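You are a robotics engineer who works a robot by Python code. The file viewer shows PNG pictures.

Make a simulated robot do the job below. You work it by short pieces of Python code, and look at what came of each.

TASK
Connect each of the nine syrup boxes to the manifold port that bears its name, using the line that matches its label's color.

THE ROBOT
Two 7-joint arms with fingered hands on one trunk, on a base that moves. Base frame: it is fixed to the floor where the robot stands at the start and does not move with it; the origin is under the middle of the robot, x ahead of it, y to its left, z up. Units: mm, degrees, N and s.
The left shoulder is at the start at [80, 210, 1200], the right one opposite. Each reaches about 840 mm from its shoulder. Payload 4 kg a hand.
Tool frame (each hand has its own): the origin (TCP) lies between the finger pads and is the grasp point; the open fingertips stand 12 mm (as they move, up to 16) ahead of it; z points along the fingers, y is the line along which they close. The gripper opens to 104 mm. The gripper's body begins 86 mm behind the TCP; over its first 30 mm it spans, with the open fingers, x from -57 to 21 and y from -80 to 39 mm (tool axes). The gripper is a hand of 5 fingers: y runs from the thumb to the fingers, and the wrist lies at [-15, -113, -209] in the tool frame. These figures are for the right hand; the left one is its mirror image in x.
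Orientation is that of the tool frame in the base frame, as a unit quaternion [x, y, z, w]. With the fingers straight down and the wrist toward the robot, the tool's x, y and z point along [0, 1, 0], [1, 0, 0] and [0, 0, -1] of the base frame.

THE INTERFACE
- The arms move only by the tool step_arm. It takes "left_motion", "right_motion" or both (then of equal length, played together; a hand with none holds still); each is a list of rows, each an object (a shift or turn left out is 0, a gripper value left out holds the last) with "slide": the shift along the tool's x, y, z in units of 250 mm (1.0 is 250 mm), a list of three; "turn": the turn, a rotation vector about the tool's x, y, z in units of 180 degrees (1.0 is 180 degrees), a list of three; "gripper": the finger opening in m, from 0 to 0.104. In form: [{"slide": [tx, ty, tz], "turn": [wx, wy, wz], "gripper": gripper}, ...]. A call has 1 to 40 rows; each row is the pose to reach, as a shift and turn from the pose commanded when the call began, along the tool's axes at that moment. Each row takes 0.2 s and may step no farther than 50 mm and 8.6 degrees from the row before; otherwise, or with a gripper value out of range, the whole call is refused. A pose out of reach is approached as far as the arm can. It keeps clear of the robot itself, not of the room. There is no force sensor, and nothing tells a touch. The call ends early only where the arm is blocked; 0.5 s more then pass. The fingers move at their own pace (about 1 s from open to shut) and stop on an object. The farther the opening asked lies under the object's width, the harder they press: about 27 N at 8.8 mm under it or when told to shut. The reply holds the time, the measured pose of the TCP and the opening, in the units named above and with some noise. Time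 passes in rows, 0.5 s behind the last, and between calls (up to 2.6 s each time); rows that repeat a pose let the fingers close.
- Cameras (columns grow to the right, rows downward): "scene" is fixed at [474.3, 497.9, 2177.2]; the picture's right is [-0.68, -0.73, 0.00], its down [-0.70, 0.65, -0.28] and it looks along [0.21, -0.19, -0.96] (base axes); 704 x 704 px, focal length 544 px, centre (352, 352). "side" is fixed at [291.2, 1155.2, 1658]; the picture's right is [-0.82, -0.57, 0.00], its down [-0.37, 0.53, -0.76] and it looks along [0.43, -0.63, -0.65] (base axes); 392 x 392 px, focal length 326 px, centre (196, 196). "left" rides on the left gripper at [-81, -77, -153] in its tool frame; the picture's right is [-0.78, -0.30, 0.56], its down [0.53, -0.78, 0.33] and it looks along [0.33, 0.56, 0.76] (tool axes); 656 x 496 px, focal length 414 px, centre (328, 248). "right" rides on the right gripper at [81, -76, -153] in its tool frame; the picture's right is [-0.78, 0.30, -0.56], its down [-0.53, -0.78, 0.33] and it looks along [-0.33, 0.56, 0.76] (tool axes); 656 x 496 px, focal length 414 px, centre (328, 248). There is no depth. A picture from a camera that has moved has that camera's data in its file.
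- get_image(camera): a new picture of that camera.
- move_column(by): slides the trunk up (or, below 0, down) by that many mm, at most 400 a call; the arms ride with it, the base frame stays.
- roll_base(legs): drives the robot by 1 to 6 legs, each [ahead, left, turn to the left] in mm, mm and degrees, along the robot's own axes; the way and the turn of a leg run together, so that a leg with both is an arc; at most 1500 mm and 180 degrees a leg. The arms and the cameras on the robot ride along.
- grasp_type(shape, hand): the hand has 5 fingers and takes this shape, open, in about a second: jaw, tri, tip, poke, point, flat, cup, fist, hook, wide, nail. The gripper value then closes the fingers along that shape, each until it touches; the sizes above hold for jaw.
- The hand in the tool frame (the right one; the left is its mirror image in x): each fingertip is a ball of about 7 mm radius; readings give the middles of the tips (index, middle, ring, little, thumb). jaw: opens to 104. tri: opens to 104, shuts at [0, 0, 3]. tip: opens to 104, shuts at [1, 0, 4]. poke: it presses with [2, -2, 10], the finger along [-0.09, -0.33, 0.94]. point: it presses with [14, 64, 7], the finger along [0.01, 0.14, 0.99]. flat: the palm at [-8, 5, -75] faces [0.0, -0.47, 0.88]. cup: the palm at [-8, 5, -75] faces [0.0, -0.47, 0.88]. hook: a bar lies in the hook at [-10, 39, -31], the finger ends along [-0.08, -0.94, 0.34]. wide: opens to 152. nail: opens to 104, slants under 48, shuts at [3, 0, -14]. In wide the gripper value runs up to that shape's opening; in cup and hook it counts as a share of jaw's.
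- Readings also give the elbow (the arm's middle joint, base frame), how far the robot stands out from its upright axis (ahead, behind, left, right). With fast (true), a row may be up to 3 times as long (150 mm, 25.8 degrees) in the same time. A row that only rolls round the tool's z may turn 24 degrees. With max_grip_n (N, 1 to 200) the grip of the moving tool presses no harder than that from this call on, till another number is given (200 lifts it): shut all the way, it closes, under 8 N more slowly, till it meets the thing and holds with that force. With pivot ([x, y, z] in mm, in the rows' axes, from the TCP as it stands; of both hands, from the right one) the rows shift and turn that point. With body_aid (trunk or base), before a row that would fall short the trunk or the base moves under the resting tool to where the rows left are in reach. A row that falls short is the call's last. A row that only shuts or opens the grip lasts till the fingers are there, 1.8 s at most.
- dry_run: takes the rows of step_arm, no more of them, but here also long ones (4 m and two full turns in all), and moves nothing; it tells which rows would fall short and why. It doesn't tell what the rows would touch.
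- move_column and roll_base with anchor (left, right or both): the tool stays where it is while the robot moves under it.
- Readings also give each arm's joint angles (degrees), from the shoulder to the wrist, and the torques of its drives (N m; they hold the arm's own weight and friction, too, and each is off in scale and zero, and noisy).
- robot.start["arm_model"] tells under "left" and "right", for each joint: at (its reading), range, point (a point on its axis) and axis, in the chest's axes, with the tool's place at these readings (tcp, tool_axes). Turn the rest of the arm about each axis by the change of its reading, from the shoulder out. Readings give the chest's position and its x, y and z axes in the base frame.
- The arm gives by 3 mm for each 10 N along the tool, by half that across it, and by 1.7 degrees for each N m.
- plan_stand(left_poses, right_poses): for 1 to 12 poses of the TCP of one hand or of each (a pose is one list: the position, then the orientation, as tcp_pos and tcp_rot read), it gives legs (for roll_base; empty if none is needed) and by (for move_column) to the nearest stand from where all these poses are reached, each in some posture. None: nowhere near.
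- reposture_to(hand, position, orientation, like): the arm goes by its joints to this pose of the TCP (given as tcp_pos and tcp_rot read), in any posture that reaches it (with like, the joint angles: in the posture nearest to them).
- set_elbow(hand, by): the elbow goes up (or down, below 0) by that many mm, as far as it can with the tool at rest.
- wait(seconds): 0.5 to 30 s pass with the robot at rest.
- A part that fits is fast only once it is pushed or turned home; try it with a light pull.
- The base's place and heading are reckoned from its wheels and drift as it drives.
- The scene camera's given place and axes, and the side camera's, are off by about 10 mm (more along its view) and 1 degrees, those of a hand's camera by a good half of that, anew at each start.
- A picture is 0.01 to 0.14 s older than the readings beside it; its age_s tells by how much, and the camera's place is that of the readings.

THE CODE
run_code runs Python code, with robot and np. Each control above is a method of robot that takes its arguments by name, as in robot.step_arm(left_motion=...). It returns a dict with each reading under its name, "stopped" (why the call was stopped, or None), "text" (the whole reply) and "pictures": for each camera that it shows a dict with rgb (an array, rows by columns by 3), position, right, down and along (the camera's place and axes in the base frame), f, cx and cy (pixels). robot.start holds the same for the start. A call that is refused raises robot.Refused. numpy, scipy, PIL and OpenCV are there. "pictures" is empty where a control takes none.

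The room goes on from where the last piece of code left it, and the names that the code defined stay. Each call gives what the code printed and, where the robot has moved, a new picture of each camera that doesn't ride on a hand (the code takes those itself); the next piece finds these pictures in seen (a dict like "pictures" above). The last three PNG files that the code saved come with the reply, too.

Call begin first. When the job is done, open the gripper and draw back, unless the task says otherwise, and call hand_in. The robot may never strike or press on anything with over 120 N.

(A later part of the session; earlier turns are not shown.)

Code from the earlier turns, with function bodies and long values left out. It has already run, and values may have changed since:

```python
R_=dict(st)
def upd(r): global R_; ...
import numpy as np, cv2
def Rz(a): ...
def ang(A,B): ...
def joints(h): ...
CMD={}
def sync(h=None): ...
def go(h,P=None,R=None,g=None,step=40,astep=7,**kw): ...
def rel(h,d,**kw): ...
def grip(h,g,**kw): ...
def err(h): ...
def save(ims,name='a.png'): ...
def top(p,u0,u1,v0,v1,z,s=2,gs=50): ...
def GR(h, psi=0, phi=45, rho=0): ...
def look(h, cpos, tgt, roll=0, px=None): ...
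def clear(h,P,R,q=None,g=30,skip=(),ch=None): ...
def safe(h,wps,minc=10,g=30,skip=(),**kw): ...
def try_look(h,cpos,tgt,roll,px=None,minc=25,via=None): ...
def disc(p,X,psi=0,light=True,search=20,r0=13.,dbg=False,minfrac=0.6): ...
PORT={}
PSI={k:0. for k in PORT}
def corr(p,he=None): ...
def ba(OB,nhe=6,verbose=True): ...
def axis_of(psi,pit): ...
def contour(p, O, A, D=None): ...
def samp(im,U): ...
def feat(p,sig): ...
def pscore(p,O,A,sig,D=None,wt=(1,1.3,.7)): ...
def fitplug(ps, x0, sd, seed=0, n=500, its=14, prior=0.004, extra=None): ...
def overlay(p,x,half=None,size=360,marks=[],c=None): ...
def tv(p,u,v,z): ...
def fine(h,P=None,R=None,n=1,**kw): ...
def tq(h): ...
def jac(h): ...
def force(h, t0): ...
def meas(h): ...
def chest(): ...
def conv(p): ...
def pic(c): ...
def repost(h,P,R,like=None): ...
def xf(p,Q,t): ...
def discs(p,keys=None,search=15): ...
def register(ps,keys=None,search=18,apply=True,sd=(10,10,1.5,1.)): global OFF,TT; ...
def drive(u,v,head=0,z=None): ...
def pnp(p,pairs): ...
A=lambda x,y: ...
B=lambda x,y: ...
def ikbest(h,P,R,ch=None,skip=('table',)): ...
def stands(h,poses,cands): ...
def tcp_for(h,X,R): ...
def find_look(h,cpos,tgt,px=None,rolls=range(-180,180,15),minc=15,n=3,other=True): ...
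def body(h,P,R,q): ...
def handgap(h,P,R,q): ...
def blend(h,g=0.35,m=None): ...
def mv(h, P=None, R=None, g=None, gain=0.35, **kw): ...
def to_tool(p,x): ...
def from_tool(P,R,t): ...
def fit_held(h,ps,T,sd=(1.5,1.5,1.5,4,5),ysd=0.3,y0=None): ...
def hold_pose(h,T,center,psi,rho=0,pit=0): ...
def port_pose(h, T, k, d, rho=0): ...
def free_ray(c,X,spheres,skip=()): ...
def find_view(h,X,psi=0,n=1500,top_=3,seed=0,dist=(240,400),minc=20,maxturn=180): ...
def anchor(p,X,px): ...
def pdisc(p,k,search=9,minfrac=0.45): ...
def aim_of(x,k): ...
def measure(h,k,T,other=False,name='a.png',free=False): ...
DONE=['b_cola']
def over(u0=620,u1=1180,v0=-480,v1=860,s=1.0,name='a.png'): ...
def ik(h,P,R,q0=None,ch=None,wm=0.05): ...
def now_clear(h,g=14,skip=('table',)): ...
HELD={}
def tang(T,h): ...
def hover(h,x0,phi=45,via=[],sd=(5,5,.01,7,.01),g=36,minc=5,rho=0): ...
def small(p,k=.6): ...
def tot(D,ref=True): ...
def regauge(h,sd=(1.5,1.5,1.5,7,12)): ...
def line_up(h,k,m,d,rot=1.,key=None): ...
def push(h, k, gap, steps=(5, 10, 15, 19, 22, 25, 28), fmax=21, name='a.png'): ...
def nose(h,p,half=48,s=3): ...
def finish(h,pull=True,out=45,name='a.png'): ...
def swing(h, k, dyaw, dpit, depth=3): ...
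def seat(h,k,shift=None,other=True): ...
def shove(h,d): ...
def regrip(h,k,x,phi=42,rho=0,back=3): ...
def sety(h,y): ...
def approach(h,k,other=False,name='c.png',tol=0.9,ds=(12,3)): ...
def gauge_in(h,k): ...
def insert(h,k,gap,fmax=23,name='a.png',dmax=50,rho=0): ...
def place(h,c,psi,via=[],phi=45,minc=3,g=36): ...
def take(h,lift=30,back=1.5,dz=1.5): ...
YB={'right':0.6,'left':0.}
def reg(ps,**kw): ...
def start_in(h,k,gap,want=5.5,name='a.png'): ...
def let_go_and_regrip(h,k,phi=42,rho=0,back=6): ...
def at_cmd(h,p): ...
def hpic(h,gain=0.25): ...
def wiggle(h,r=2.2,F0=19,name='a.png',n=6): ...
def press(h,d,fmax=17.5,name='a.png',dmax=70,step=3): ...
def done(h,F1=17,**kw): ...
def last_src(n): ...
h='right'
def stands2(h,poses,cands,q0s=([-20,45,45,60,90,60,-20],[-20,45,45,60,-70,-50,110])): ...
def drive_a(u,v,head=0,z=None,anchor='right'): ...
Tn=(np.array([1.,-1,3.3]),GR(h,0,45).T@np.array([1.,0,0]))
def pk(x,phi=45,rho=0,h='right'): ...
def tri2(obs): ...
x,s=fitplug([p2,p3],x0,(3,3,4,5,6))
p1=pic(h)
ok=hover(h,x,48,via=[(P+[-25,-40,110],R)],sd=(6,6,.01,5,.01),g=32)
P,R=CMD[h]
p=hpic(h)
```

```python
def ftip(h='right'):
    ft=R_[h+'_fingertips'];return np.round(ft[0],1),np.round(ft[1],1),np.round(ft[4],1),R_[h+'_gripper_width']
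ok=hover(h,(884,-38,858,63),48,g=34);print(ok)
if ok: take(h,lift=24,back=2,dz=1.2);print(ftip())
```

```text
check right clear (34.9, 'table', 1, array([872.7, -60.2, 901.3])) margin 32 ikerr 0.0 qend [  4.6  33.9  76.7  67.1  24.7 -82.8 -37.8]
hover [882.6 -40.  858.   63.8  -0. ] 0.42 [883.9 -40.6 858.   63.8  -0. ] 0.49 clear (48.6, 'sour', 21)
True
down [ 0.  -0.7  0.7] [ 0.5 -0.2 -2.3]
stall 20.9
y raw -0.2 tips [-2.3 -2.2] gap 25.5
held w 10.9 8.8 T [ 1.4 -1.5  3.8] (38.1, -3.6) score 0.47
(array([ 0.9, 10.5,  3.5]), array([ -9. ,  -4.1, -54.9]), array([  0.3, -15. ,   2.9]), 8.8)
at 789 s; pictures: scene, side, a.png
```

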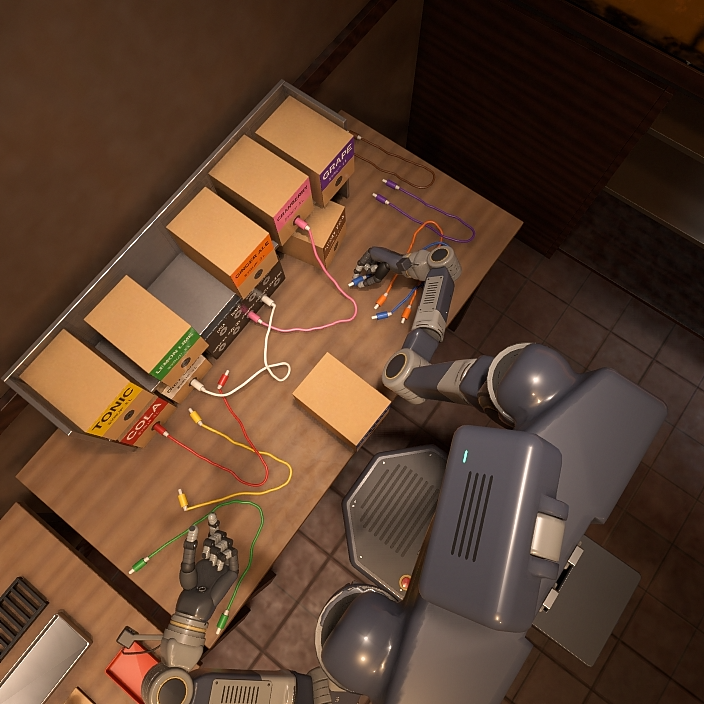

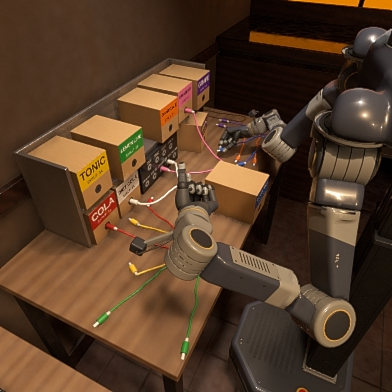

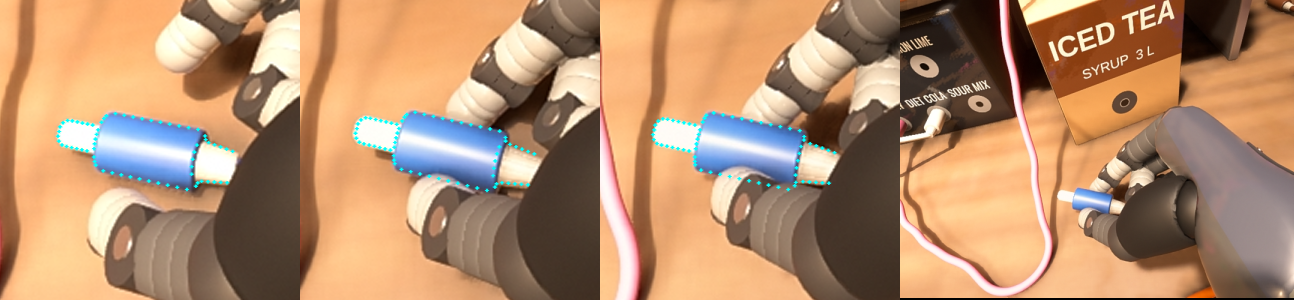

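```python
k='m_sour'
W=[(np.array([862,-10,893.]),GR(h,65,48)),(np.array([868,60,895.]),GR(h,48,48)),(np.array([930,88,895.]),GR(h,30,47,5)),(np.array([985,86,890.]),GR(h,18,44,8))]
safe(h,W,g=14,step=16,astep=4);blend(h,.6)
im,p=regauge(h);ps=pic('scene');print(ftip())
save([im,small(p,.7)],'a.png');save([top(ps,600,1100,-380,350,858,s=1.3)],'b.png')
```

```text
check right clear (22.0, 'table', 1, array([985.,  86., 890.])) margin 28 ikerr 0.0 qend [-43.   62.6 117.8  73.2 -13.2 -17.6  -0.7]
gauge T [ 1.1 -1.5  3.8] (33.7, -7.2) score 0.45 w 8.8 x [988.1  86.8 887.5  23.7  11.2]
(array([ 0.9, 10.5,  3.5]), array([ -9.5,  -2.7, -59.3]), array([  0.3, -14.4,   2.8]), 8.8)
at 794 s; pictures: scene, side, a.png, b.png
```

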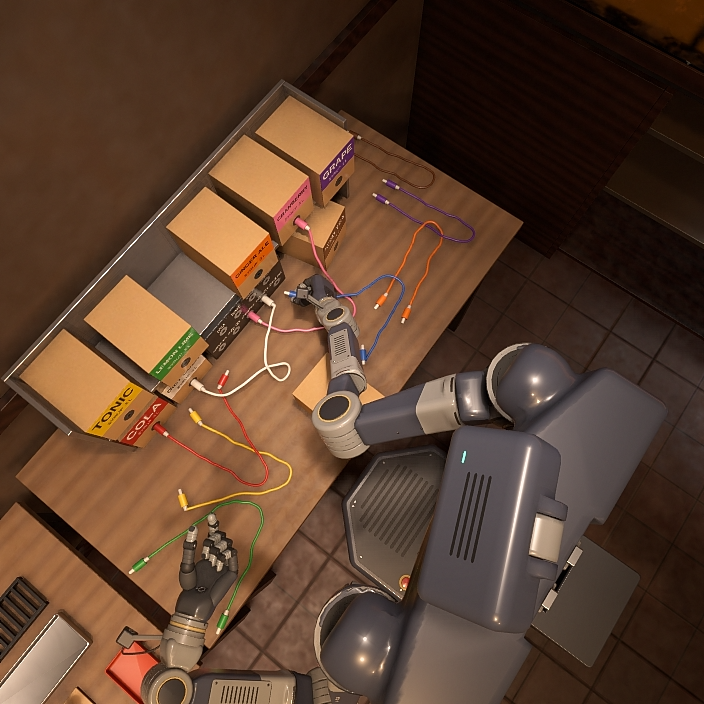

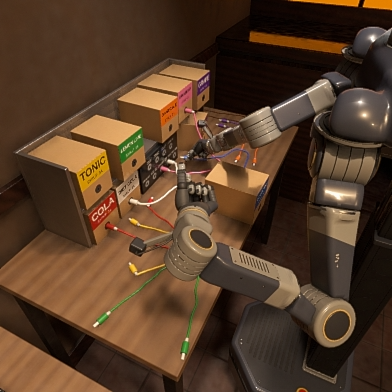

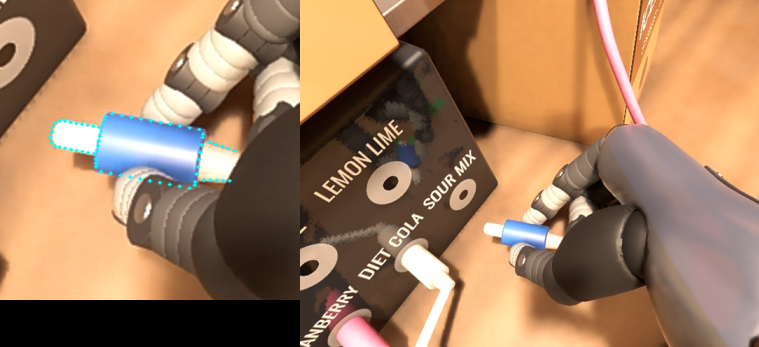

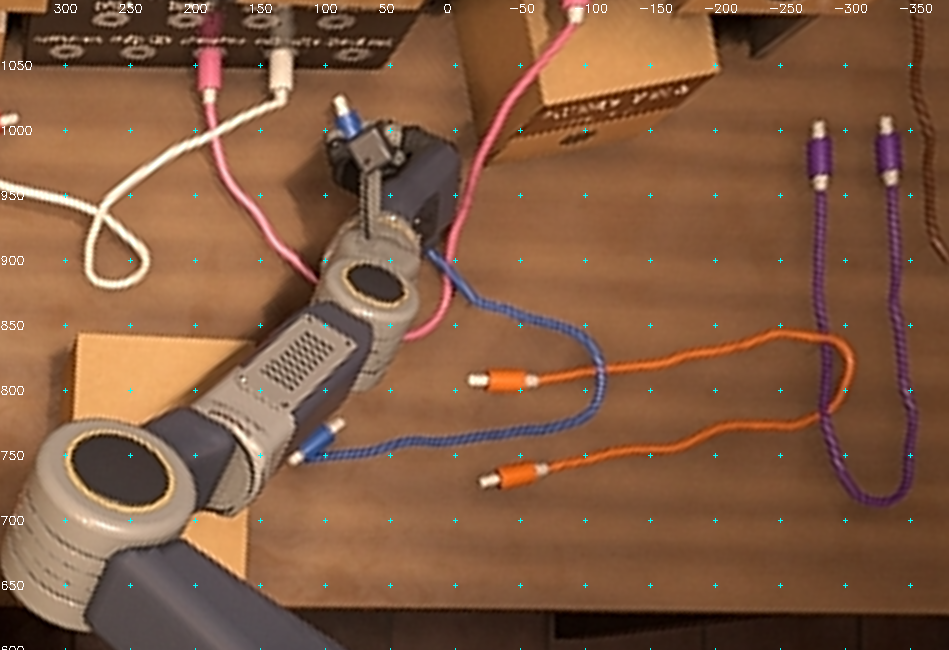

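```python
T=HELD[h]['T']
for d in (18,0,-6,-14.4):
    P,R=port_pose(h,T,k,d,6);print(d,clear(h,P,R,ik(h,P,R)[0],g=14,skip=('table',)))
P,R=port_pose(h,T,k,18,6);safe(h,[(P,R)],g=14,step=8,astep=3);blend(h,.6)
V=find_view('left',PORT[k]-[8,0,0],PSI[k]);v=V[0]
safe('left',[(v[0]+[-40,120,80],v[1]),v],minc=20);blend('left',.5)
sety(h,-2.2);e=approach(h,k,other=True,ds=(8,3),tol=0.8);print(e)
```

```text
18 (20.8, 'ginger', 18)
0 (2.8, 'ginger', 18)
-6 (-3.2, 'ginger', 18)
-14.4 (-11.6, 'ginger', 18)
check right clear (19.0, 'table', 1, array([999.3,  84.5, 885.5])) margin 14 ikerr 0.0 qend [-33.5  74.9 129.8  53.3  12.2  27.6 -36.2]
view cam [905.8 450.3 923.2] ang 62 L 391 turn 35 m 40 (23.3, 'sour', 12) gap 43
view cam [873.2 515.2 900.4] ang 66 L 462 turn 15 m 48 (21.9, 'table', 19) gap 109
view cam [ 929.8  483.7 1009.3] ang 52 L 432 turn 18 m 33 (38.2, 'sour', 12) gap 50
check left clear (23.3, 'sour', 12, array([947.9, 273. , 974.4])) margin 12 ikerr 0.0 qend [ 20.7  26.2 -51.3  59.3 108.7 -44.6 134.3]
own: shift [ 0.3  0.4 -0. ] tip-port [-18.2  -0.5   2.7] yaw -1.3 pitch 1.7 score 0.43 T [ 1.3 -2.1  2.5] frac 0.97
other camera: port not seen
own: shift [ 0.5  1.1 -0.3] tip-port [-7.6  0.6  0.1] yaw -0.5 pitch 0.6 score 0.40 T [ 1.4 -2.3  2.2] frac 0.89
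other camera: port not seen
own: shift [ 0.1  1.4 -0.4] tip-port [-3.2  0.6  0.2] yaw -0.2 pitch 1.5 score 0.40 T [ 1.4 -2.3  2.4] frac 0.71
other camera: port not seen
clear (2.5, 'ginger', 18)
[-3.2  0.6  0.2]
at 808 s; pictures: scene, side, c.png
```

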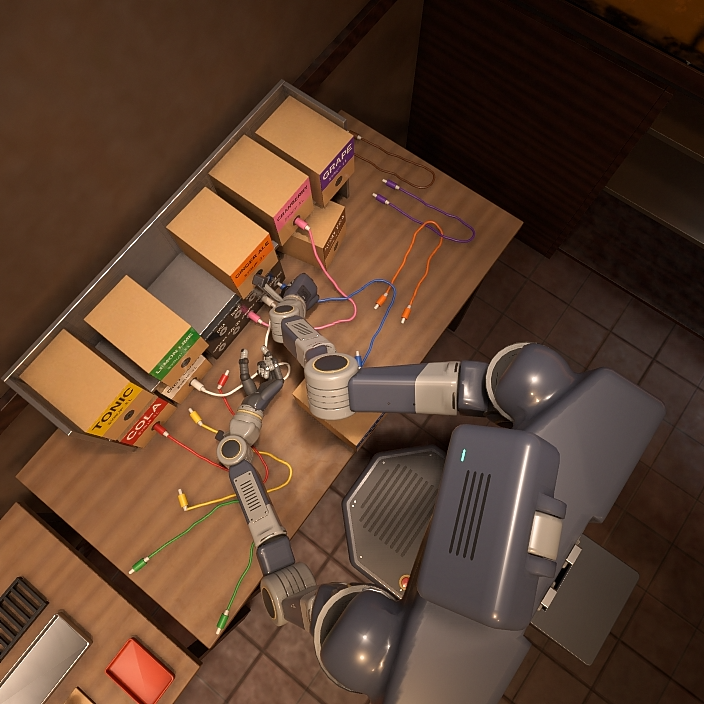

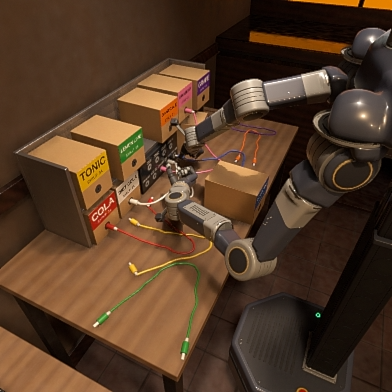

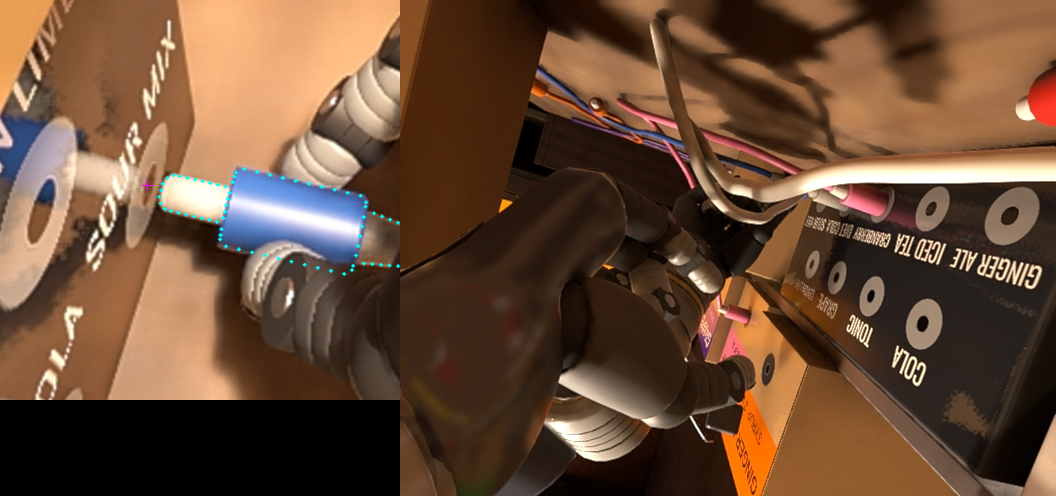

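```python
safe('left',[(CMD['left'][0]+[-20,10,90],CMD['left'][1]),(np.array([830,560,1180.]),CMD['left'][1])],minc=15);blend('left',.5)
go(h,CMD[h][0]+[-22,0,3],step=8)
place(h,(992,78),24,phi=47,g=34)
p=hpic(h);save([small(p)],'b.png')
ok=hover(h,(992,78,858,28),49,g=34,sd=(7,7,.01,10,.01));print(ok)
```

```text
check left clear (25.1, 'sour', 12, array([ 942.2,  276.4, 1002.9])) margin 10 ikerr 0.0 qend [ 93.7  59.7 -88.5  99.1 136.2 -66.7 153.1]
check right clear (4.8, 'sour', 25, array([991.1,  77.5, 878.4])) margin 18 ikerr 0.0 qend [-43.1  53.3 113.6  69.   18.8 -18.  -28.2]
check right clear (32.5, 'tea', 6, array([970. ,  66.3, 901.2])) margin 35 ikerr 0.0 qend [-46.4  50.2 112.2  78.   17.2 -28.8 -21.6]
hover [975.6 104.  858.   39.8  -0. ] 0.4 [975.3 103.8 858.   40.8  -0. ] 0.49 clear (22.5, 'sour', 24)
True
at 823 s; pictures: scene, side, b.png, a.png
```

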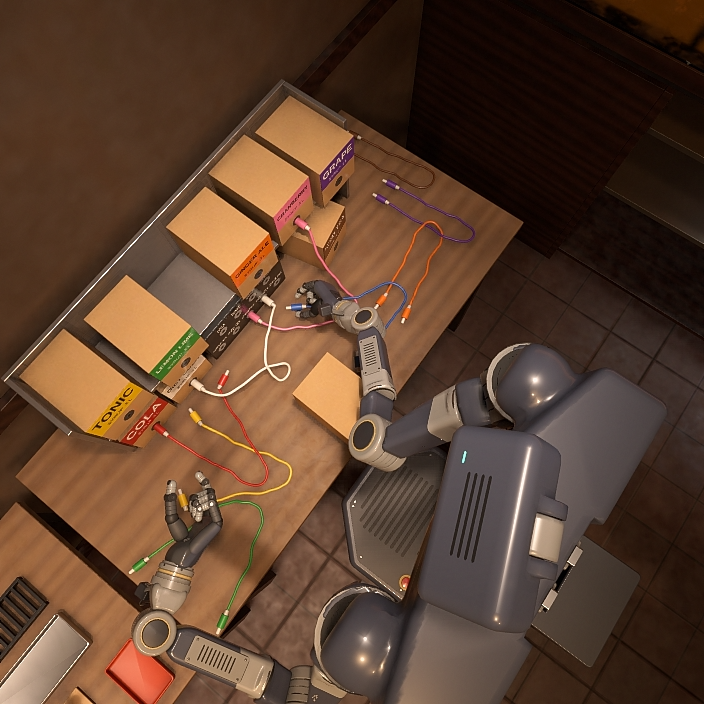

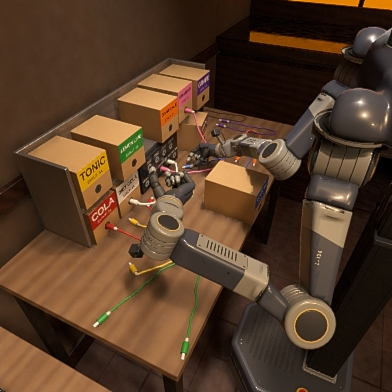

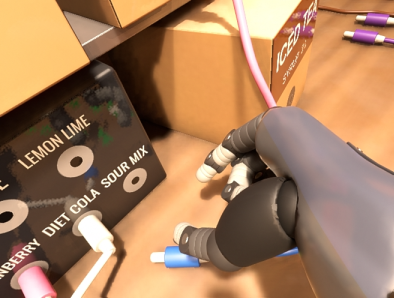

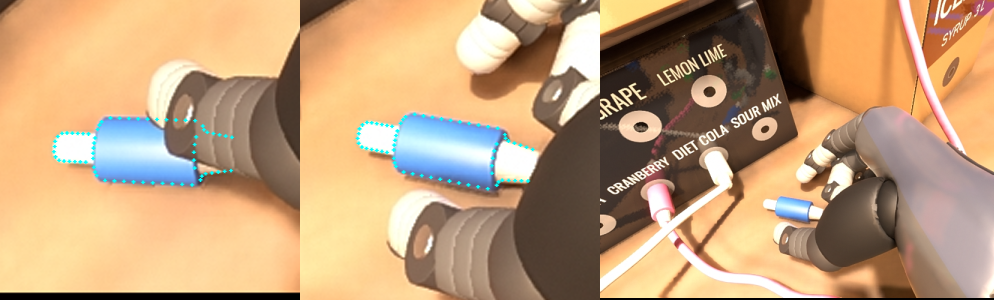

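```python
upd(robot.set_elbow(hand=h,by=40));sync(h);print(now_clear(h),joints(h))
take(h,lift=12,back=6,dz=1.5);print(ftip())
T=HELD[h]['T']
for rho in (0,6,12):
  for d in (18,0,-14.4):
    P,R=port_pose(h,T,k,d,rho);print(rho,d,clear(h,P,R,ik(h,P,R)[0],g=14,skip=('table',)))
```

```text
(29.6, 'sour', 24) [-39.8  54.8 120.6  74.1  21.6 -41.4 -44.8]
down [-0.4  1.4  2.1] [-0.7  0.2 -2.6]
y raw 0.2 tips [-1.8 -3.6] gap 20.8
held w 12.4 5.4 T [ 4.2 -1.8  8.7] (34.7, -13.1) score 0.46
(array([11.5,  6.8,  5.1]), array([ -8.3,  -3.5, -53.6]), array([ -1.9, -14. ,   2.5]), 5.4)
0 18 (21.7, 'ginger', 18)
0 0 (3.7, 'ginger', 18)
0 -14.4 (-10.7, 'ginger', 18)
6 18 (21.2, 'ginger', 18)
6 0 (3.2, 'ginger', 18)
6 -14.4 (-11.2, 'ginger', 18)
12 18 (20.6, 'ginger', 18)
12 0 (2.6, 'ginger', 18)
12 -14.4 (-11.8, 'ginger', 18)
at 827 s; pictures: scene, side, a.png
```

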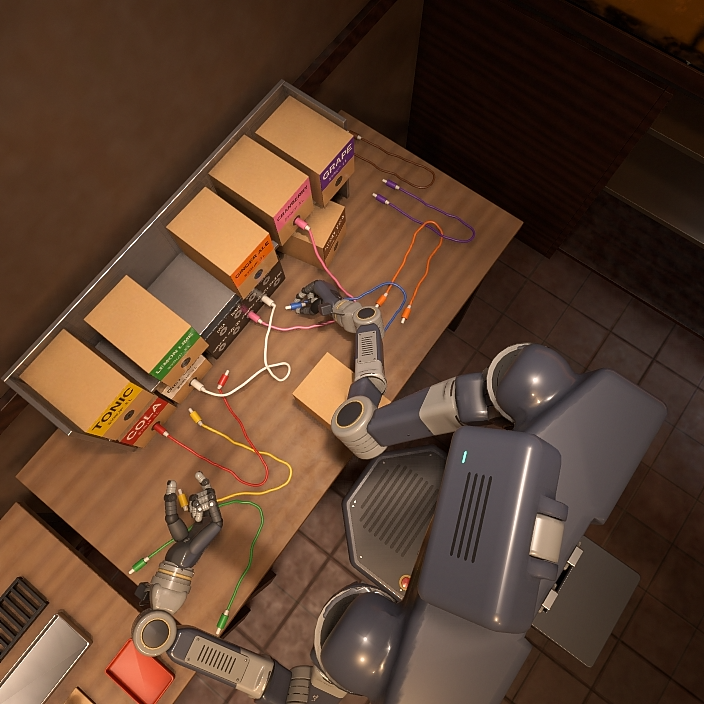

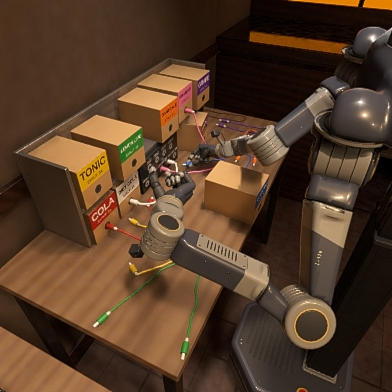

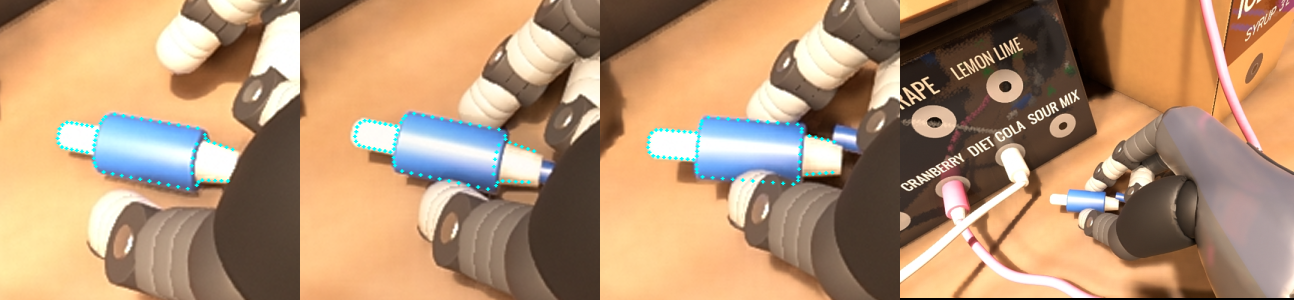

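```python
lib='''
def ftip(h='right'):
    ft=R_[h+'_fingertips'];return np.round(ft[0],1),np.round(ft[4],1),R_[h+'_gripper_width']
def ymid(h='right'):
    ft=R_[h+'_fingertips'];return (ft[0][1]+ft[4][1])/2
def take(h,lift=30,back=2.5,dz=1.8):
    H=HELD[h];xg=H['x'];R=GR(h,xg[3],H['phi'],H['rho']);P=tcp_for(h,xg[:3]-axis_of(xg[3],0)*back,R)+[0,0,dz]
    mv(h,P+[0,0,7],R,step=8);t0=tq(h);go(h,P,R,step=4);F=force(h,t0);print('down',err(h)[0],F)
    if F[2]<-8: go(h,P+[0,0,15],R);raise RuntimeError('contact on the way down')
    for i in range(3):
        grip(h,0);ft=R_[h+'_fingertips'];print('shut',ftip(h))
        if ft[0][1]-ft[4][1]<27.8 and R_[h+'_gripper_width']<12.5:break
        grip(h,26);P=P+[0,0,1.1];go(h,P,R)
    w=R_[h+'_gripper_width'];pb=pic(h);xb,s=fitplug([pb],xg,(2,2,.01,4,2));T=to_tool(pb,xb)
    mv(h,P+[0,0,lift],R,step=10);y=ymid(h)*.75+(T[0][1]-YB[h])*.25-.2;print('y raw %.1f tips %.1f'%(T[0][1],ymid(h)),ftip(h))
    T=(np.array([T[0][0],y,T[0][2]]),T[1]);pc=hpic(h);xc,s,T=fit_held(h,[pc],T,sd=(1.5,1.5,1.5,5,6))
    print('held T',T[0],tang(T,h),'score',round(s,2))
    H['T']=T;H['y']=y;save(H['ims'][1:]+[overlay(pb,xb,size=300),overlay(pc,xc,size=300),small(pc)])
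    ft=R_[h+'_fingertips']
    if ft[0][1]-ft[4][1]<22 or abs(ft[0][0]-ft[4][0])>7 or s<0.18: raise RuntimeError('doubtful grip')
    return s
'''
exec(lib);open('/workdir/runs/start0/lib.py','a').write(lib)
rel(h,[0,0,-9],step=4);grip(h,34);rel(h,[-10,-8,35],step=12);blend(h,.5)
ok=hover(h,(975,104,858,42),46,g=34,sd=(7,7,.01,10,.01));print(ok)
```

```text
check right clear (35.1, 'table', 1, array([956.5,  87.4, 901.4])) margin 32 ikerr 0.0 qend [-41.7  53.7 115.2  80.2  13.1 -44.8 -34.6]
hover [972.3 101.6 858.   40.3  -0. ] 0.43 [972.4 101.  858.   39.8  -0. ] 0.51 clear (36.5, 'sour', 24)
True
at 833 s; pictures: scene, side, a.png
```

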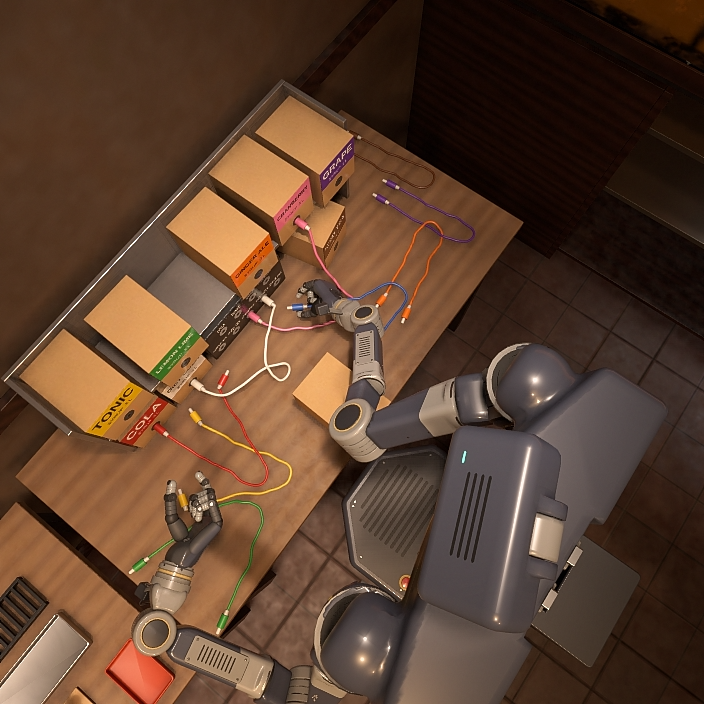

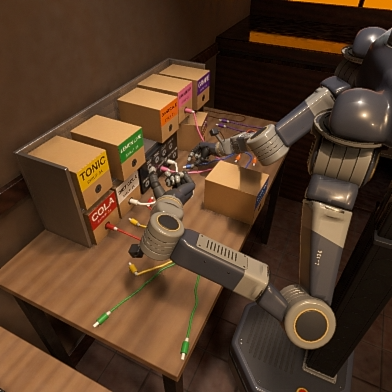

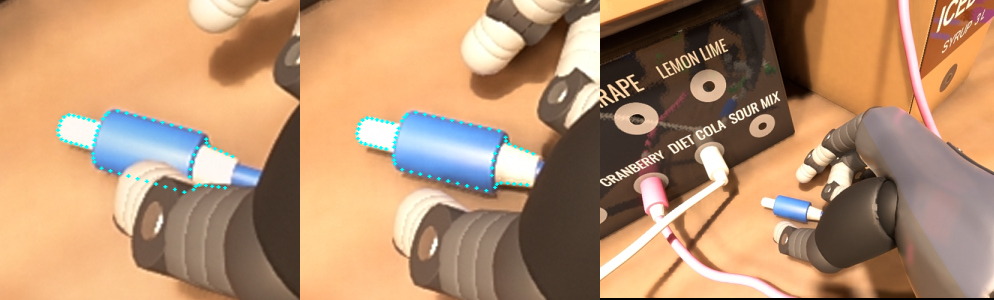

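```python
take(h,lift=14,back=3,dz=1.5)
T=HELD[h]['T']
for d in (18,0,-14.4):
    P,R=port_pose(h,T,k,d,6);print(d,clear(h,P,R,ik(h,P,R)[0],g=14,skip=('table',)))
```

```text
down [ 0.3 -0.3  1.6] [ 3.7 -1.1 -7.1]
shut (array([ 0.5, 16.6,  5. ]), array([  1. , -19. ,   2.5]), 18.7)
shut (array([-0.1, 13.6,  3.1]), array([  1.3, -11.3,   2.2]), 16.1)
shut (array([ 0.2, 10.8,  4.4]), array([  0.1, -14.3,   3. ]), 9.6)
y raw -0.1 tips -1.8 (array([ 0.2, 10.8,  4.4]), array([  0.1, -14.3,   3. ]), 9.6)
held T [ 2.  -1.4  4.2] (40.3, -1.7) score 0.42
18 (24.9, 'sour', 17)
0 (17.5, 'rack', 0)
-14.4 (3.1, 'rack', 0)
at 842 s; pictures: scene, side, a.png
```

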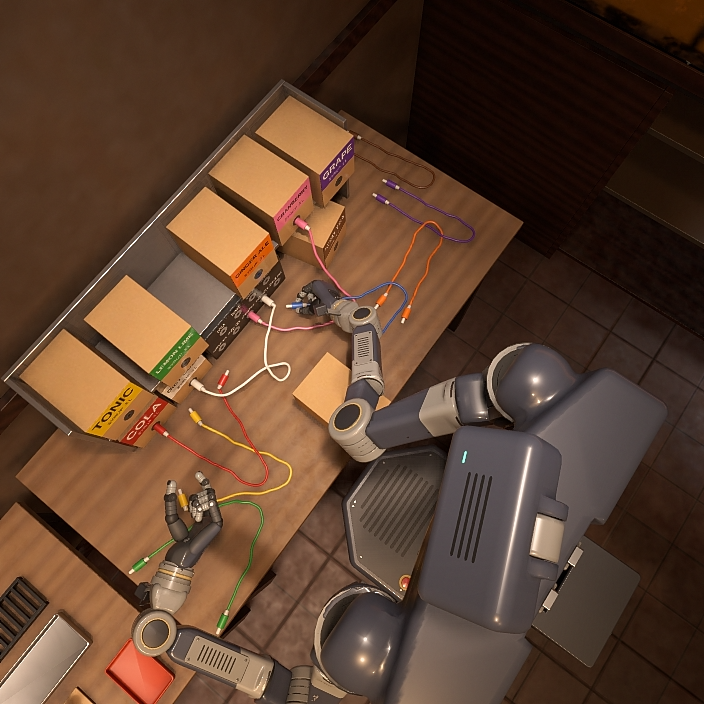

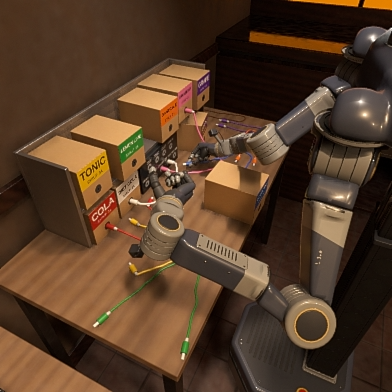

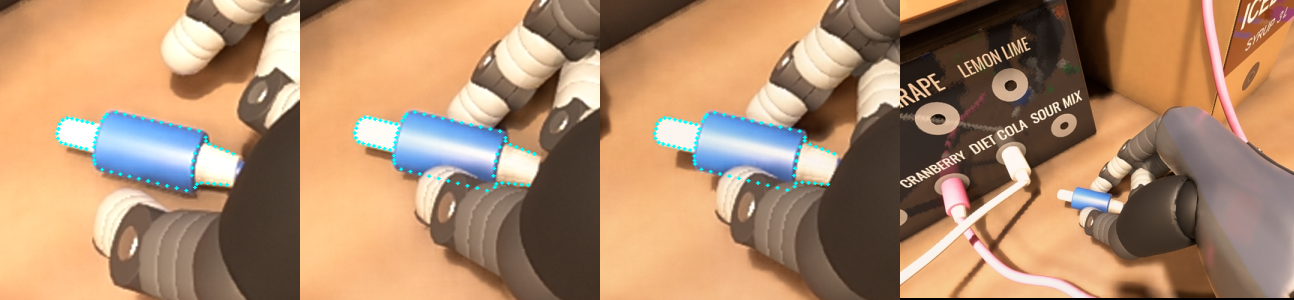

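```python
lib='''
def helper_view(k,o='left',offs=((-119,354,230),(-150,330,230),(-170,380,200),(-130,420,260),(-110,300,260))):
    X=PORT[k]-axis_of(PSI[k],0)*8;best=None;hh='right' if o=='left' else 'left'
    sp=body(hh,*CMD[hh],joints(hh))
    for i,off in enumerate(offs):
        c=X+Rz(PSI[k])@np.array(off,float)
        if min(free_ray(c,X,sp),free_ray(c,X-axis_of(PSI[k],0)*10,sp))<2: continue
        for ro in range(-180,180,20):
            P,R=look(o,c,X,ro);tn=ang(R,CMD[o][1])
            if tn>100 or P[2]<1000: continue
            q,e,m=ik(o,P,R)
            if e>1 or m<8: continue
            if clear(o,P,R,q)[0]<25 or handgap(o,P,R,q)<40: continue
            s=tn+i*15
            if best is None or s<best[0]:best=(s,P,R)
        if best is not None: break
    if best is None: print('no helper view');return False
    _,P,R=best
    safe(o,[(P+[-30,90,60],R),(P,R)],minc=20);blend(o,.5);return True
def park_left(P=(800,620,1220)):
    safe('left',[(CMD['left'][0]+[-30,90,60],CMD['left'][1]),(np.array(P,float),CMD['left'][1])],minc=15);blend('left',.5)
'''
exec(lib);open('/workdir/runs/start0/lib.py','a').write(lib)
P,R=port_pose(h,T,k,18,6)
safe(h,[(np.array([990,88,884.]),GR(h,20,41,5)),(P,R)],g=14,step=10,astep=5,minc=8);blend(h,.6)
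oth=helper_view(k);sety(h,ymid()-.3)
im,p=regauge(h);T=HELD[h]['T']
for d in (0,-14.4):
    P,R=port_pose(h,T,k,d,6);print(d,clear(h,P,R,ik(h,P,R)[0],g=14,skip=('table',)))
e=approach(h,k,other=oth,ds=(8,3),tol=0.8);print(e)
```

```text
check right clear (13.5, 'table', 1, array([979. ,  93.2, 880.2])) margin 19 ikerr 0.0 qend [-37.6  71.1 127.2  59.4   9.4  15.1 -27.1]
check left clear (93.2, 'sour', 6, array([ 906.3,  325.1, 1089.8])) margin 14 ikerr 0.0 qend [ 42.6  41.9 -70.4  92.7  74.2 -58.5 152.3]
gauge T [ 2.1 -1.7  3.1] (40.9, -4.4) score 0.46 w 9.5 x [1001.4   85.7  884.7    2.1   -0.2]
0 (17.7, 'rack', 0)
-14.4 (3.3, 'rack', 0)
own: shift [-0.1  1.1 -0.4] tip-port [-19.3   2.6   1.2] yaw 2.7 pitch -0.2 score 0.46 T [ 2.1 -1.8  2.9] frac 0.99
two: shift [-2.2  1.6 -3.7] tip-port [-19.    2.5   0.8] yaw 3.4 pitch 1.5 score 0.34 T [ 1.6 -1.3  4.1]
own: shift [ 0.1  0.5 -0.1] tip-port [-8.   0.1  1.3] yaw 0.5 pitch -0.9 score 0.46 T [ 1.9 -1.9  3.1] frac 0.98
two: shift [-1.2  2.8 -5.1] tip-port [-7.8 -0.2  0.3] yaw 0.5 pitch -1.0 score 0.34 T [ 1.5 -1.5  3.9]
own: shift [-0.8  1.3 -0.7] tip-port [-3.8  0.9  0.9] yaw -0.1 pitch 0.4 score 0.44 T [ 2.  -2.   3.3] frac 0.83
two: shift [-1.2  2.8 -5.1] tip-port [-3.6  0.7  0.3] yaw 0.2 pitch 1.6 score 0.34 T [ 1.5 -1.5  4.4]
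clear (21.0, 'rack', 0)
[-3.6  0.7  0.3]
at 852 s; pictures: scene, side, c.png
```

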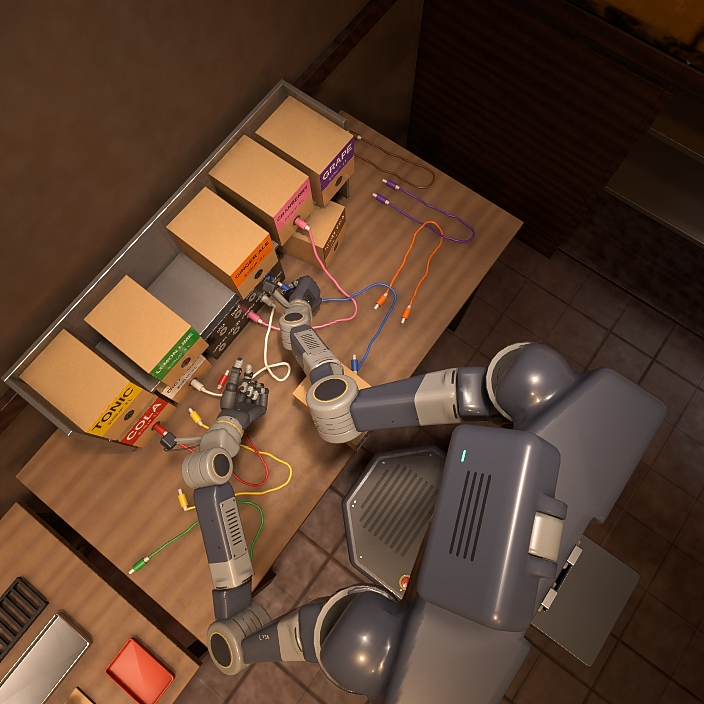

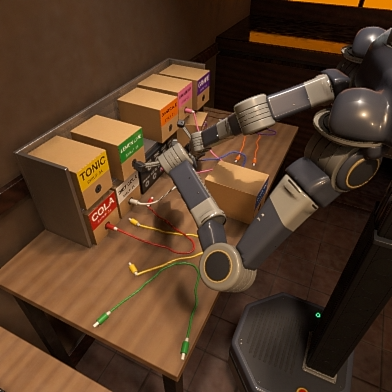

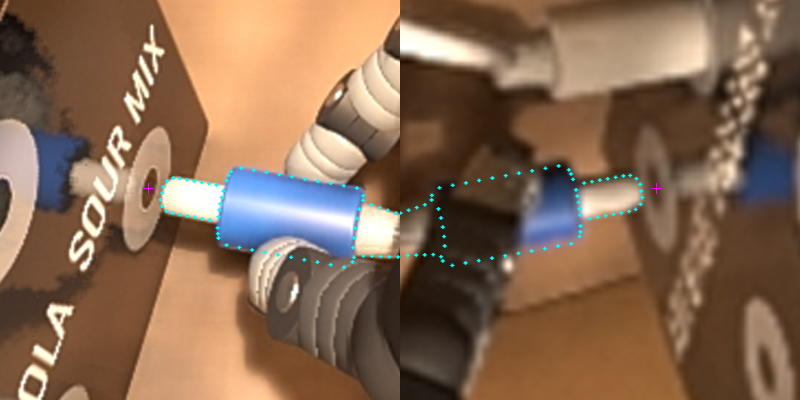

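```python
home=insert(h,k,-e[0])
if home: done(h,name='b.png')
print(DONE)
```

```text
cmd 4 adv 3.1 F [ 2.8 -0.8 -1.5]
      depth 2.1 (off 0.6 px) yaw -0.8 pitch 2.1 s 0.37 T [ 1.7 -1.7  3.7]
cmd 7 adv 2.9 F [ 5.9  0.5 -1.7]
      depth 3.9 (off 0.6 px) yaw 2.5 pitch 6.7 s 0.39 T [ 1.4 -1.8  3. ]
cmd 10 adv 6.1 F [ 9.3  0.3 -1.2]
      depth 4.6 (off 0.8 px) yaw 5.7 pitch 6.4 s 0.37 T [ 0.9 -1.5  1.7]
cmd 13 adv 7.5 F [9.  0.5 0.3]
      depth 8.1 (off 0.5 px) yaw 6.8 pitch 10.6 s 0.36 T [ 2.  -1.6  1.4]
cmd 16 adv 9.2 F [10.4  2.5  3. ]
      depth 8.9 (off 1.0 px) yaw 3.5 pitch 7.2 s 0.37 T [ 1.6 -1.3  1.1]
cmd 19 adv 9.1 F [13.9  2.2  2.3]
      depth 8.6 (off 1.1 px) yaw 2.8 pitch 3.9 s 0.36 T [ 0.7 -1.2  0.7]
cmd 22 adv 15.3 F [14.2  0.2 -0.7]
      depth 15.1 (off 0.2 px) yaw 0.6 pitch 5.4 s 0.27 T [ 2.3 -1.3  1.3]
HOME bias [0.  5.4 3.6]
cmd 23.2 adv 15.4 F [16.  -0.1 -3.3]
      depth 15.4 (off 0.2 px) yaw 0.7 pitch 5.7 s 0.27 T [ 2.3 -1.3  1.1]
eased [ 1.8  1.  -0.9] adv 13.7
pull [-2.9  0.4  1.1] adv 13.2
['b_cola', 'm_cran', 'b_cran', 'b_diet', 'm_diet', 'm_sour']
at 864 s; pictures: scene, side, a.png, b.png
```

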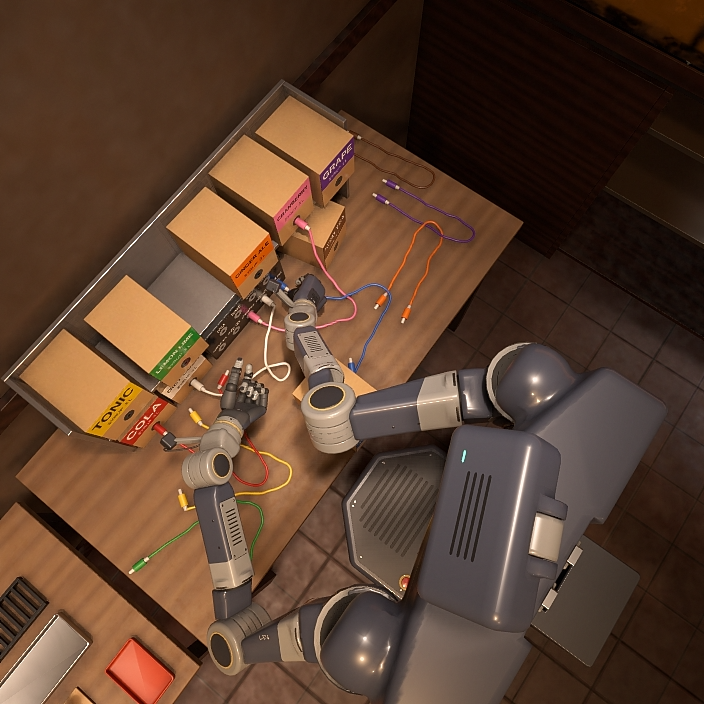

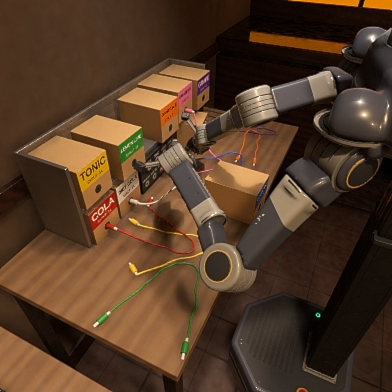

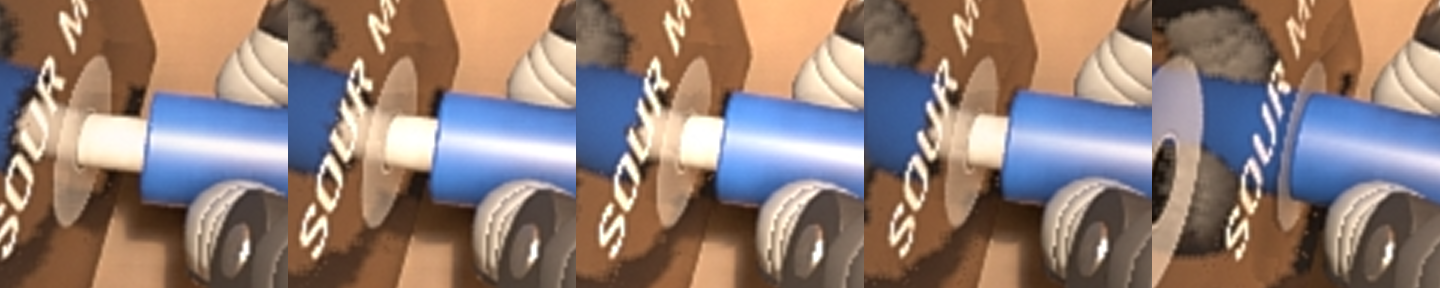

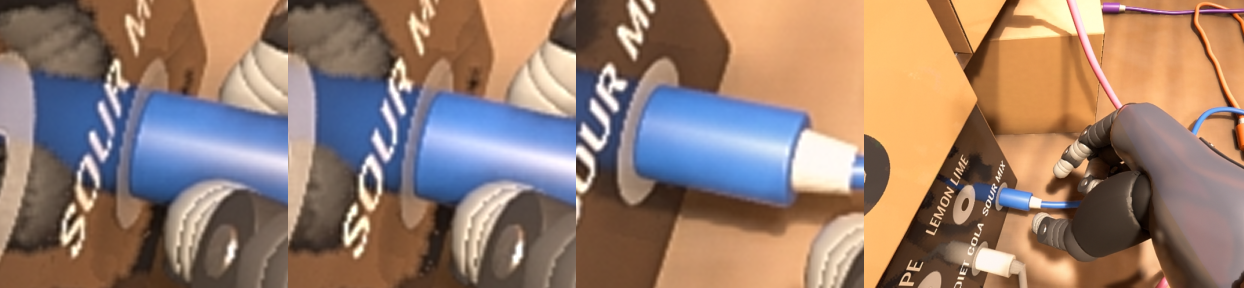

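```python
park_left((790,640,1230))
safe(h,[(CMD[h][0]+[-30,15,60],CMD[h][1]),(np.array([880,90,1060.]),GR(h,25,42,0))],step=20,minc=10);blend(h,.5)
p2=None
for roll in (-45,-30,-60,0):
    p2=try_look(h,(740,-50,1190),(800,-130,858),roll,minc=30)
    if p2: break
print(joints(h));save([p2['rgb']],'a.png');save([top(p2,660,1000,-380,160,856,s=2.2)],'b.png')
```

```text
check left clear (118.9, 'lemon', 0, array([ 897.5,  354.6, 1110.5])) margin 16 ikerr 0.0 qend [ 88.8  60.8 -57.5  94.9 115.  -98.7 132.9]
check right clear (55.2, 'rack', 0, array([980.1,  92.3, 948.7])) margin 16 ikerr 0.0 qend [-52.6  95.9 125.3 117.9  -4.8 -35.9 -42.8]
[ -3.8  91.3 108.3 106.  -67.9 -65.  -67.7]
at 872 s; pictures: scene, side, a.png, b.png
```

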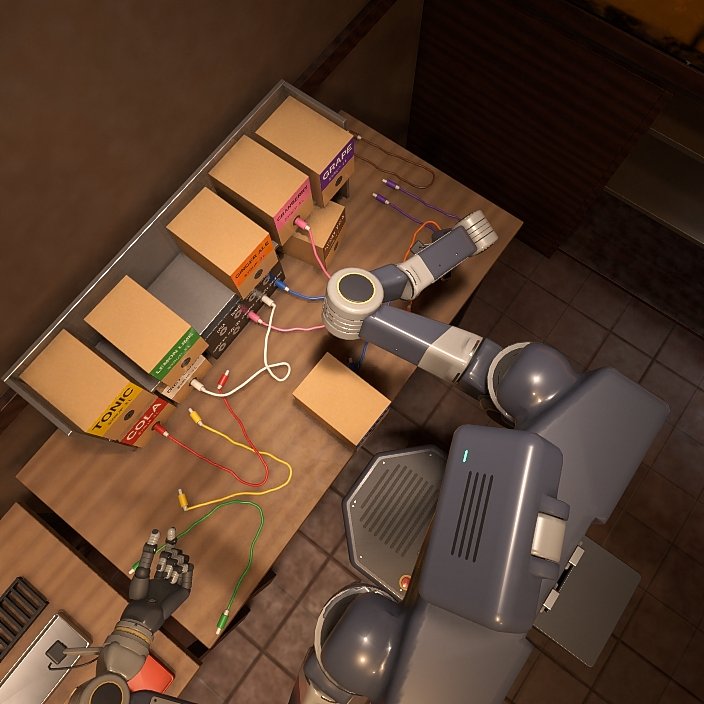

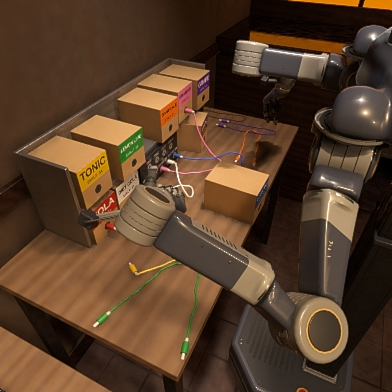

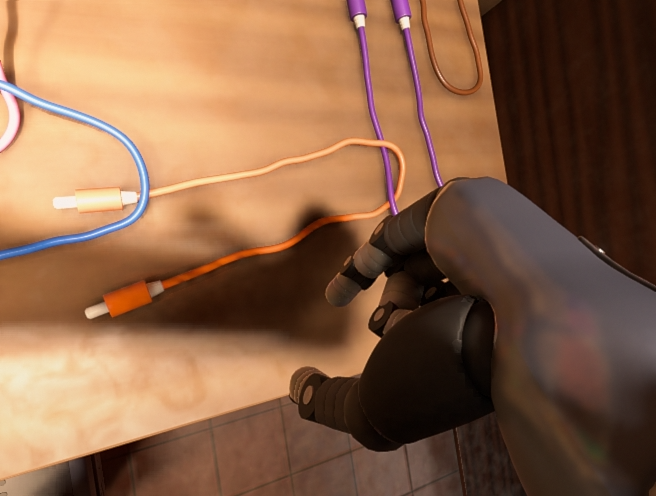

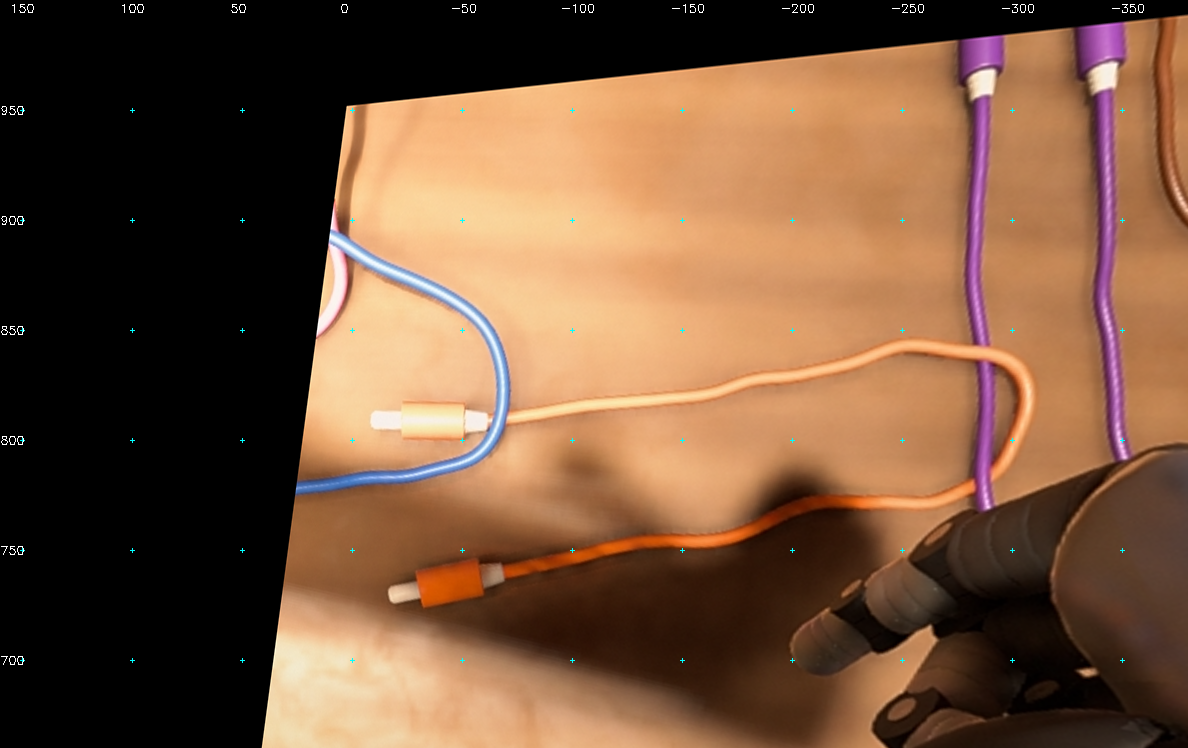

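```python
pb=port_pose(h,Tn,'b_tea',15,10)
stands2(h,[pk((1170,-405,5),45,0),pk((1170,-405,5),45,15),pk((1170,-405,15),45,0),pb],[(370,-50,1220,15),(370,-90,1200,20),(360,-120,1200,30),(375,-120,1200,10)],q0s=[[-20,45,45,60,-30,-50,60]])
print(PORT['b_tea'],PSI['b_tea'],R_.get('stands_out'),[ (k_,R_[k_]) for k_ in R_ if 'out' in k_ or 'extent' in k_])
```

```text
stand (370, -50, 1220, 15)
    [1167. -405.  859.] [ 11  49  35  39 -62 -36 104] e 0.0 m 37 (15.8, 'rack', 25) elb [ 716 -208 1013]
    [1167. -406.  859.] [ 14  54  44  38 -44 -40  87] e 0.0 m 36 (46.7, 'rack', 25) elb [ 733 -213 1033]
    [1167. -406.  859.] [ 11  49  43  42 -45 -29  75] e 0.0 m 40 (48.5, 'rack', 25) elb [ 715 -206 1013]
    [941. -93. 884.] [-49  17  34  93 -51 -81 125] e 0.0 m 34 (30.5, 'tea', 0) elb [ 521 -161  929]
stand (370, -90, 1200, 20)
    [1167. -405.  859.] [  8  47  40  50 -59 -40  98] e 0.0 m 48 (15.8, 'rack', 25) elb [ 716 -206  984]
    [1167. -406.  859.] [ 11  51  47  50 -43 -45  84] e 0.0 m 48 (46.7, 'rack', 25) elb [ 735 -210 1003]
    [1167. -406.  859.] [  9  46  46  53 -43 -35  73] e 0.0 m 51 (48.4, 'rack', 25) elb [ 714 -206  983]
    [941. -93. 884.] [-52  21  39  94 -56 -85 124] e 0.0 m 30 (30.5, 'tea', 0) elb [ 532 -168  915]
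stand (360, -120, 1200, 30)
    [1167. -405.  859.] [ 14  44  45  56 -58 -40  94] e 0.0 m 54 (15.8, 'rack', 25) elb [ 721 -195  977]
    [1167. -406.  859.] [ 17  49  51  56 -41 -47  81] e 0.0 m 54 (46.7, 'rack', 25) elb [ 742 -198  995]
    [1167. -406.  859.] [ 15  44  50  59 -40 -36  69] e 0.0 m 57 (48.4, 'rack', 25) elb [ 720 -197  975]
    [941. -93. 884.] [-46  19  40  97 -56 -87 126] e 0.0 m 28 (30.5, 'tea', 0) elb [ 540 -179  912]
stand (375, -120, 1200, 10)
    [1167. -405.  859.] [ -1  50  30  40 -64 -45 113] e 0.0 m 38 (15.8, 'rack', 25) elb [ 702 -261  996]
    [1167. -406.  859.] [ -1  54  40  42 -49 -46  98] e 0.0 m 40 (46.7, 'rack', 25) elb [ 715 -258 1012]
    [1167. -406.  859.] [ -2  49  38  46 -53 -36  90] e 0.0 m 44 (48.5, 'rack', 25) elb [ 695 -255  991]
    [941. -93. 884.] [-57  30  32  81 -59 -84 129] e 0.0 m 31 (30.5, 'tea', 0) elb [ 533 -184  933]
[986.5 -84.  882.1] 9.5 None [('stands out', [436.0, 270.0, 550.0, 538.0]), ("right joints allow a turn about the tool's z of", [180.0, -150.0]), ("left joints allow a turn about the tool's z of", [280.0, -70.0])]
at 872 s; pictures: none, as the robot has not moved
```

```python
safe(h,[(np.array([850,60,1200.]),GR(h,25,45))],minc=20);blend(h,.5)
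safe('left',[(np.array([760,640,1300.]),CMD['left'][1])],minc=20);blend('left',.5)
upd(robot.set_elbow(hand=h,by=-120));sync(h);print(joints(h),R_['stands out'],R_['right_elbow'])
drive(368,-45,15,1250)
print(now_clear('left',30),now_clear(h,30),meas('left')[0],meas(h)[0])
p1=None
for roll in (0,-30,30):
    p1=try_look(h,(780,-120,1180),(1030,-20,960),roll,minc=30)
    if p1: break
save([p1['rgb']]);print(reg([p1],search=22))
```

```text
check right clear (172.2, 'ginger', 0, array([ 850.,   60., 1200.])) margin 16 ikerr 0.0 qend [-58.2  92.3  89.1 130.8 -43.3 -58.2  -7.2]
check left clear (269.0, 'wallL', 0, array([ 775.1,  639.8, 1265. ])) margin 15 ikerr 0.0 qend [ 91.8  71.6 -53.4  97.5 127.1 -99.  140.8]
[-56.8  72.7  79.1 131.3 -41.6 -71.9   9.1] [508.0, 270.0, 552.0, 338.0] [515.2, 463.3, 1235.8]
chest [ 368.3  -52.  1248.9] 16.5
(201.8, 'sour', 6) (89.2, 'grape', 0) [ 650.1  351.6 1222.9] [ 906.5 -173.5 1121.1]
register [ 1.6 -2.5 -1.4 -0.3] n 5 res med 0.3 max 1.6 []
[ 1.6 -2.5 -1.4 -0.3]
at 884 s; pictures: scene, side, a.png
```

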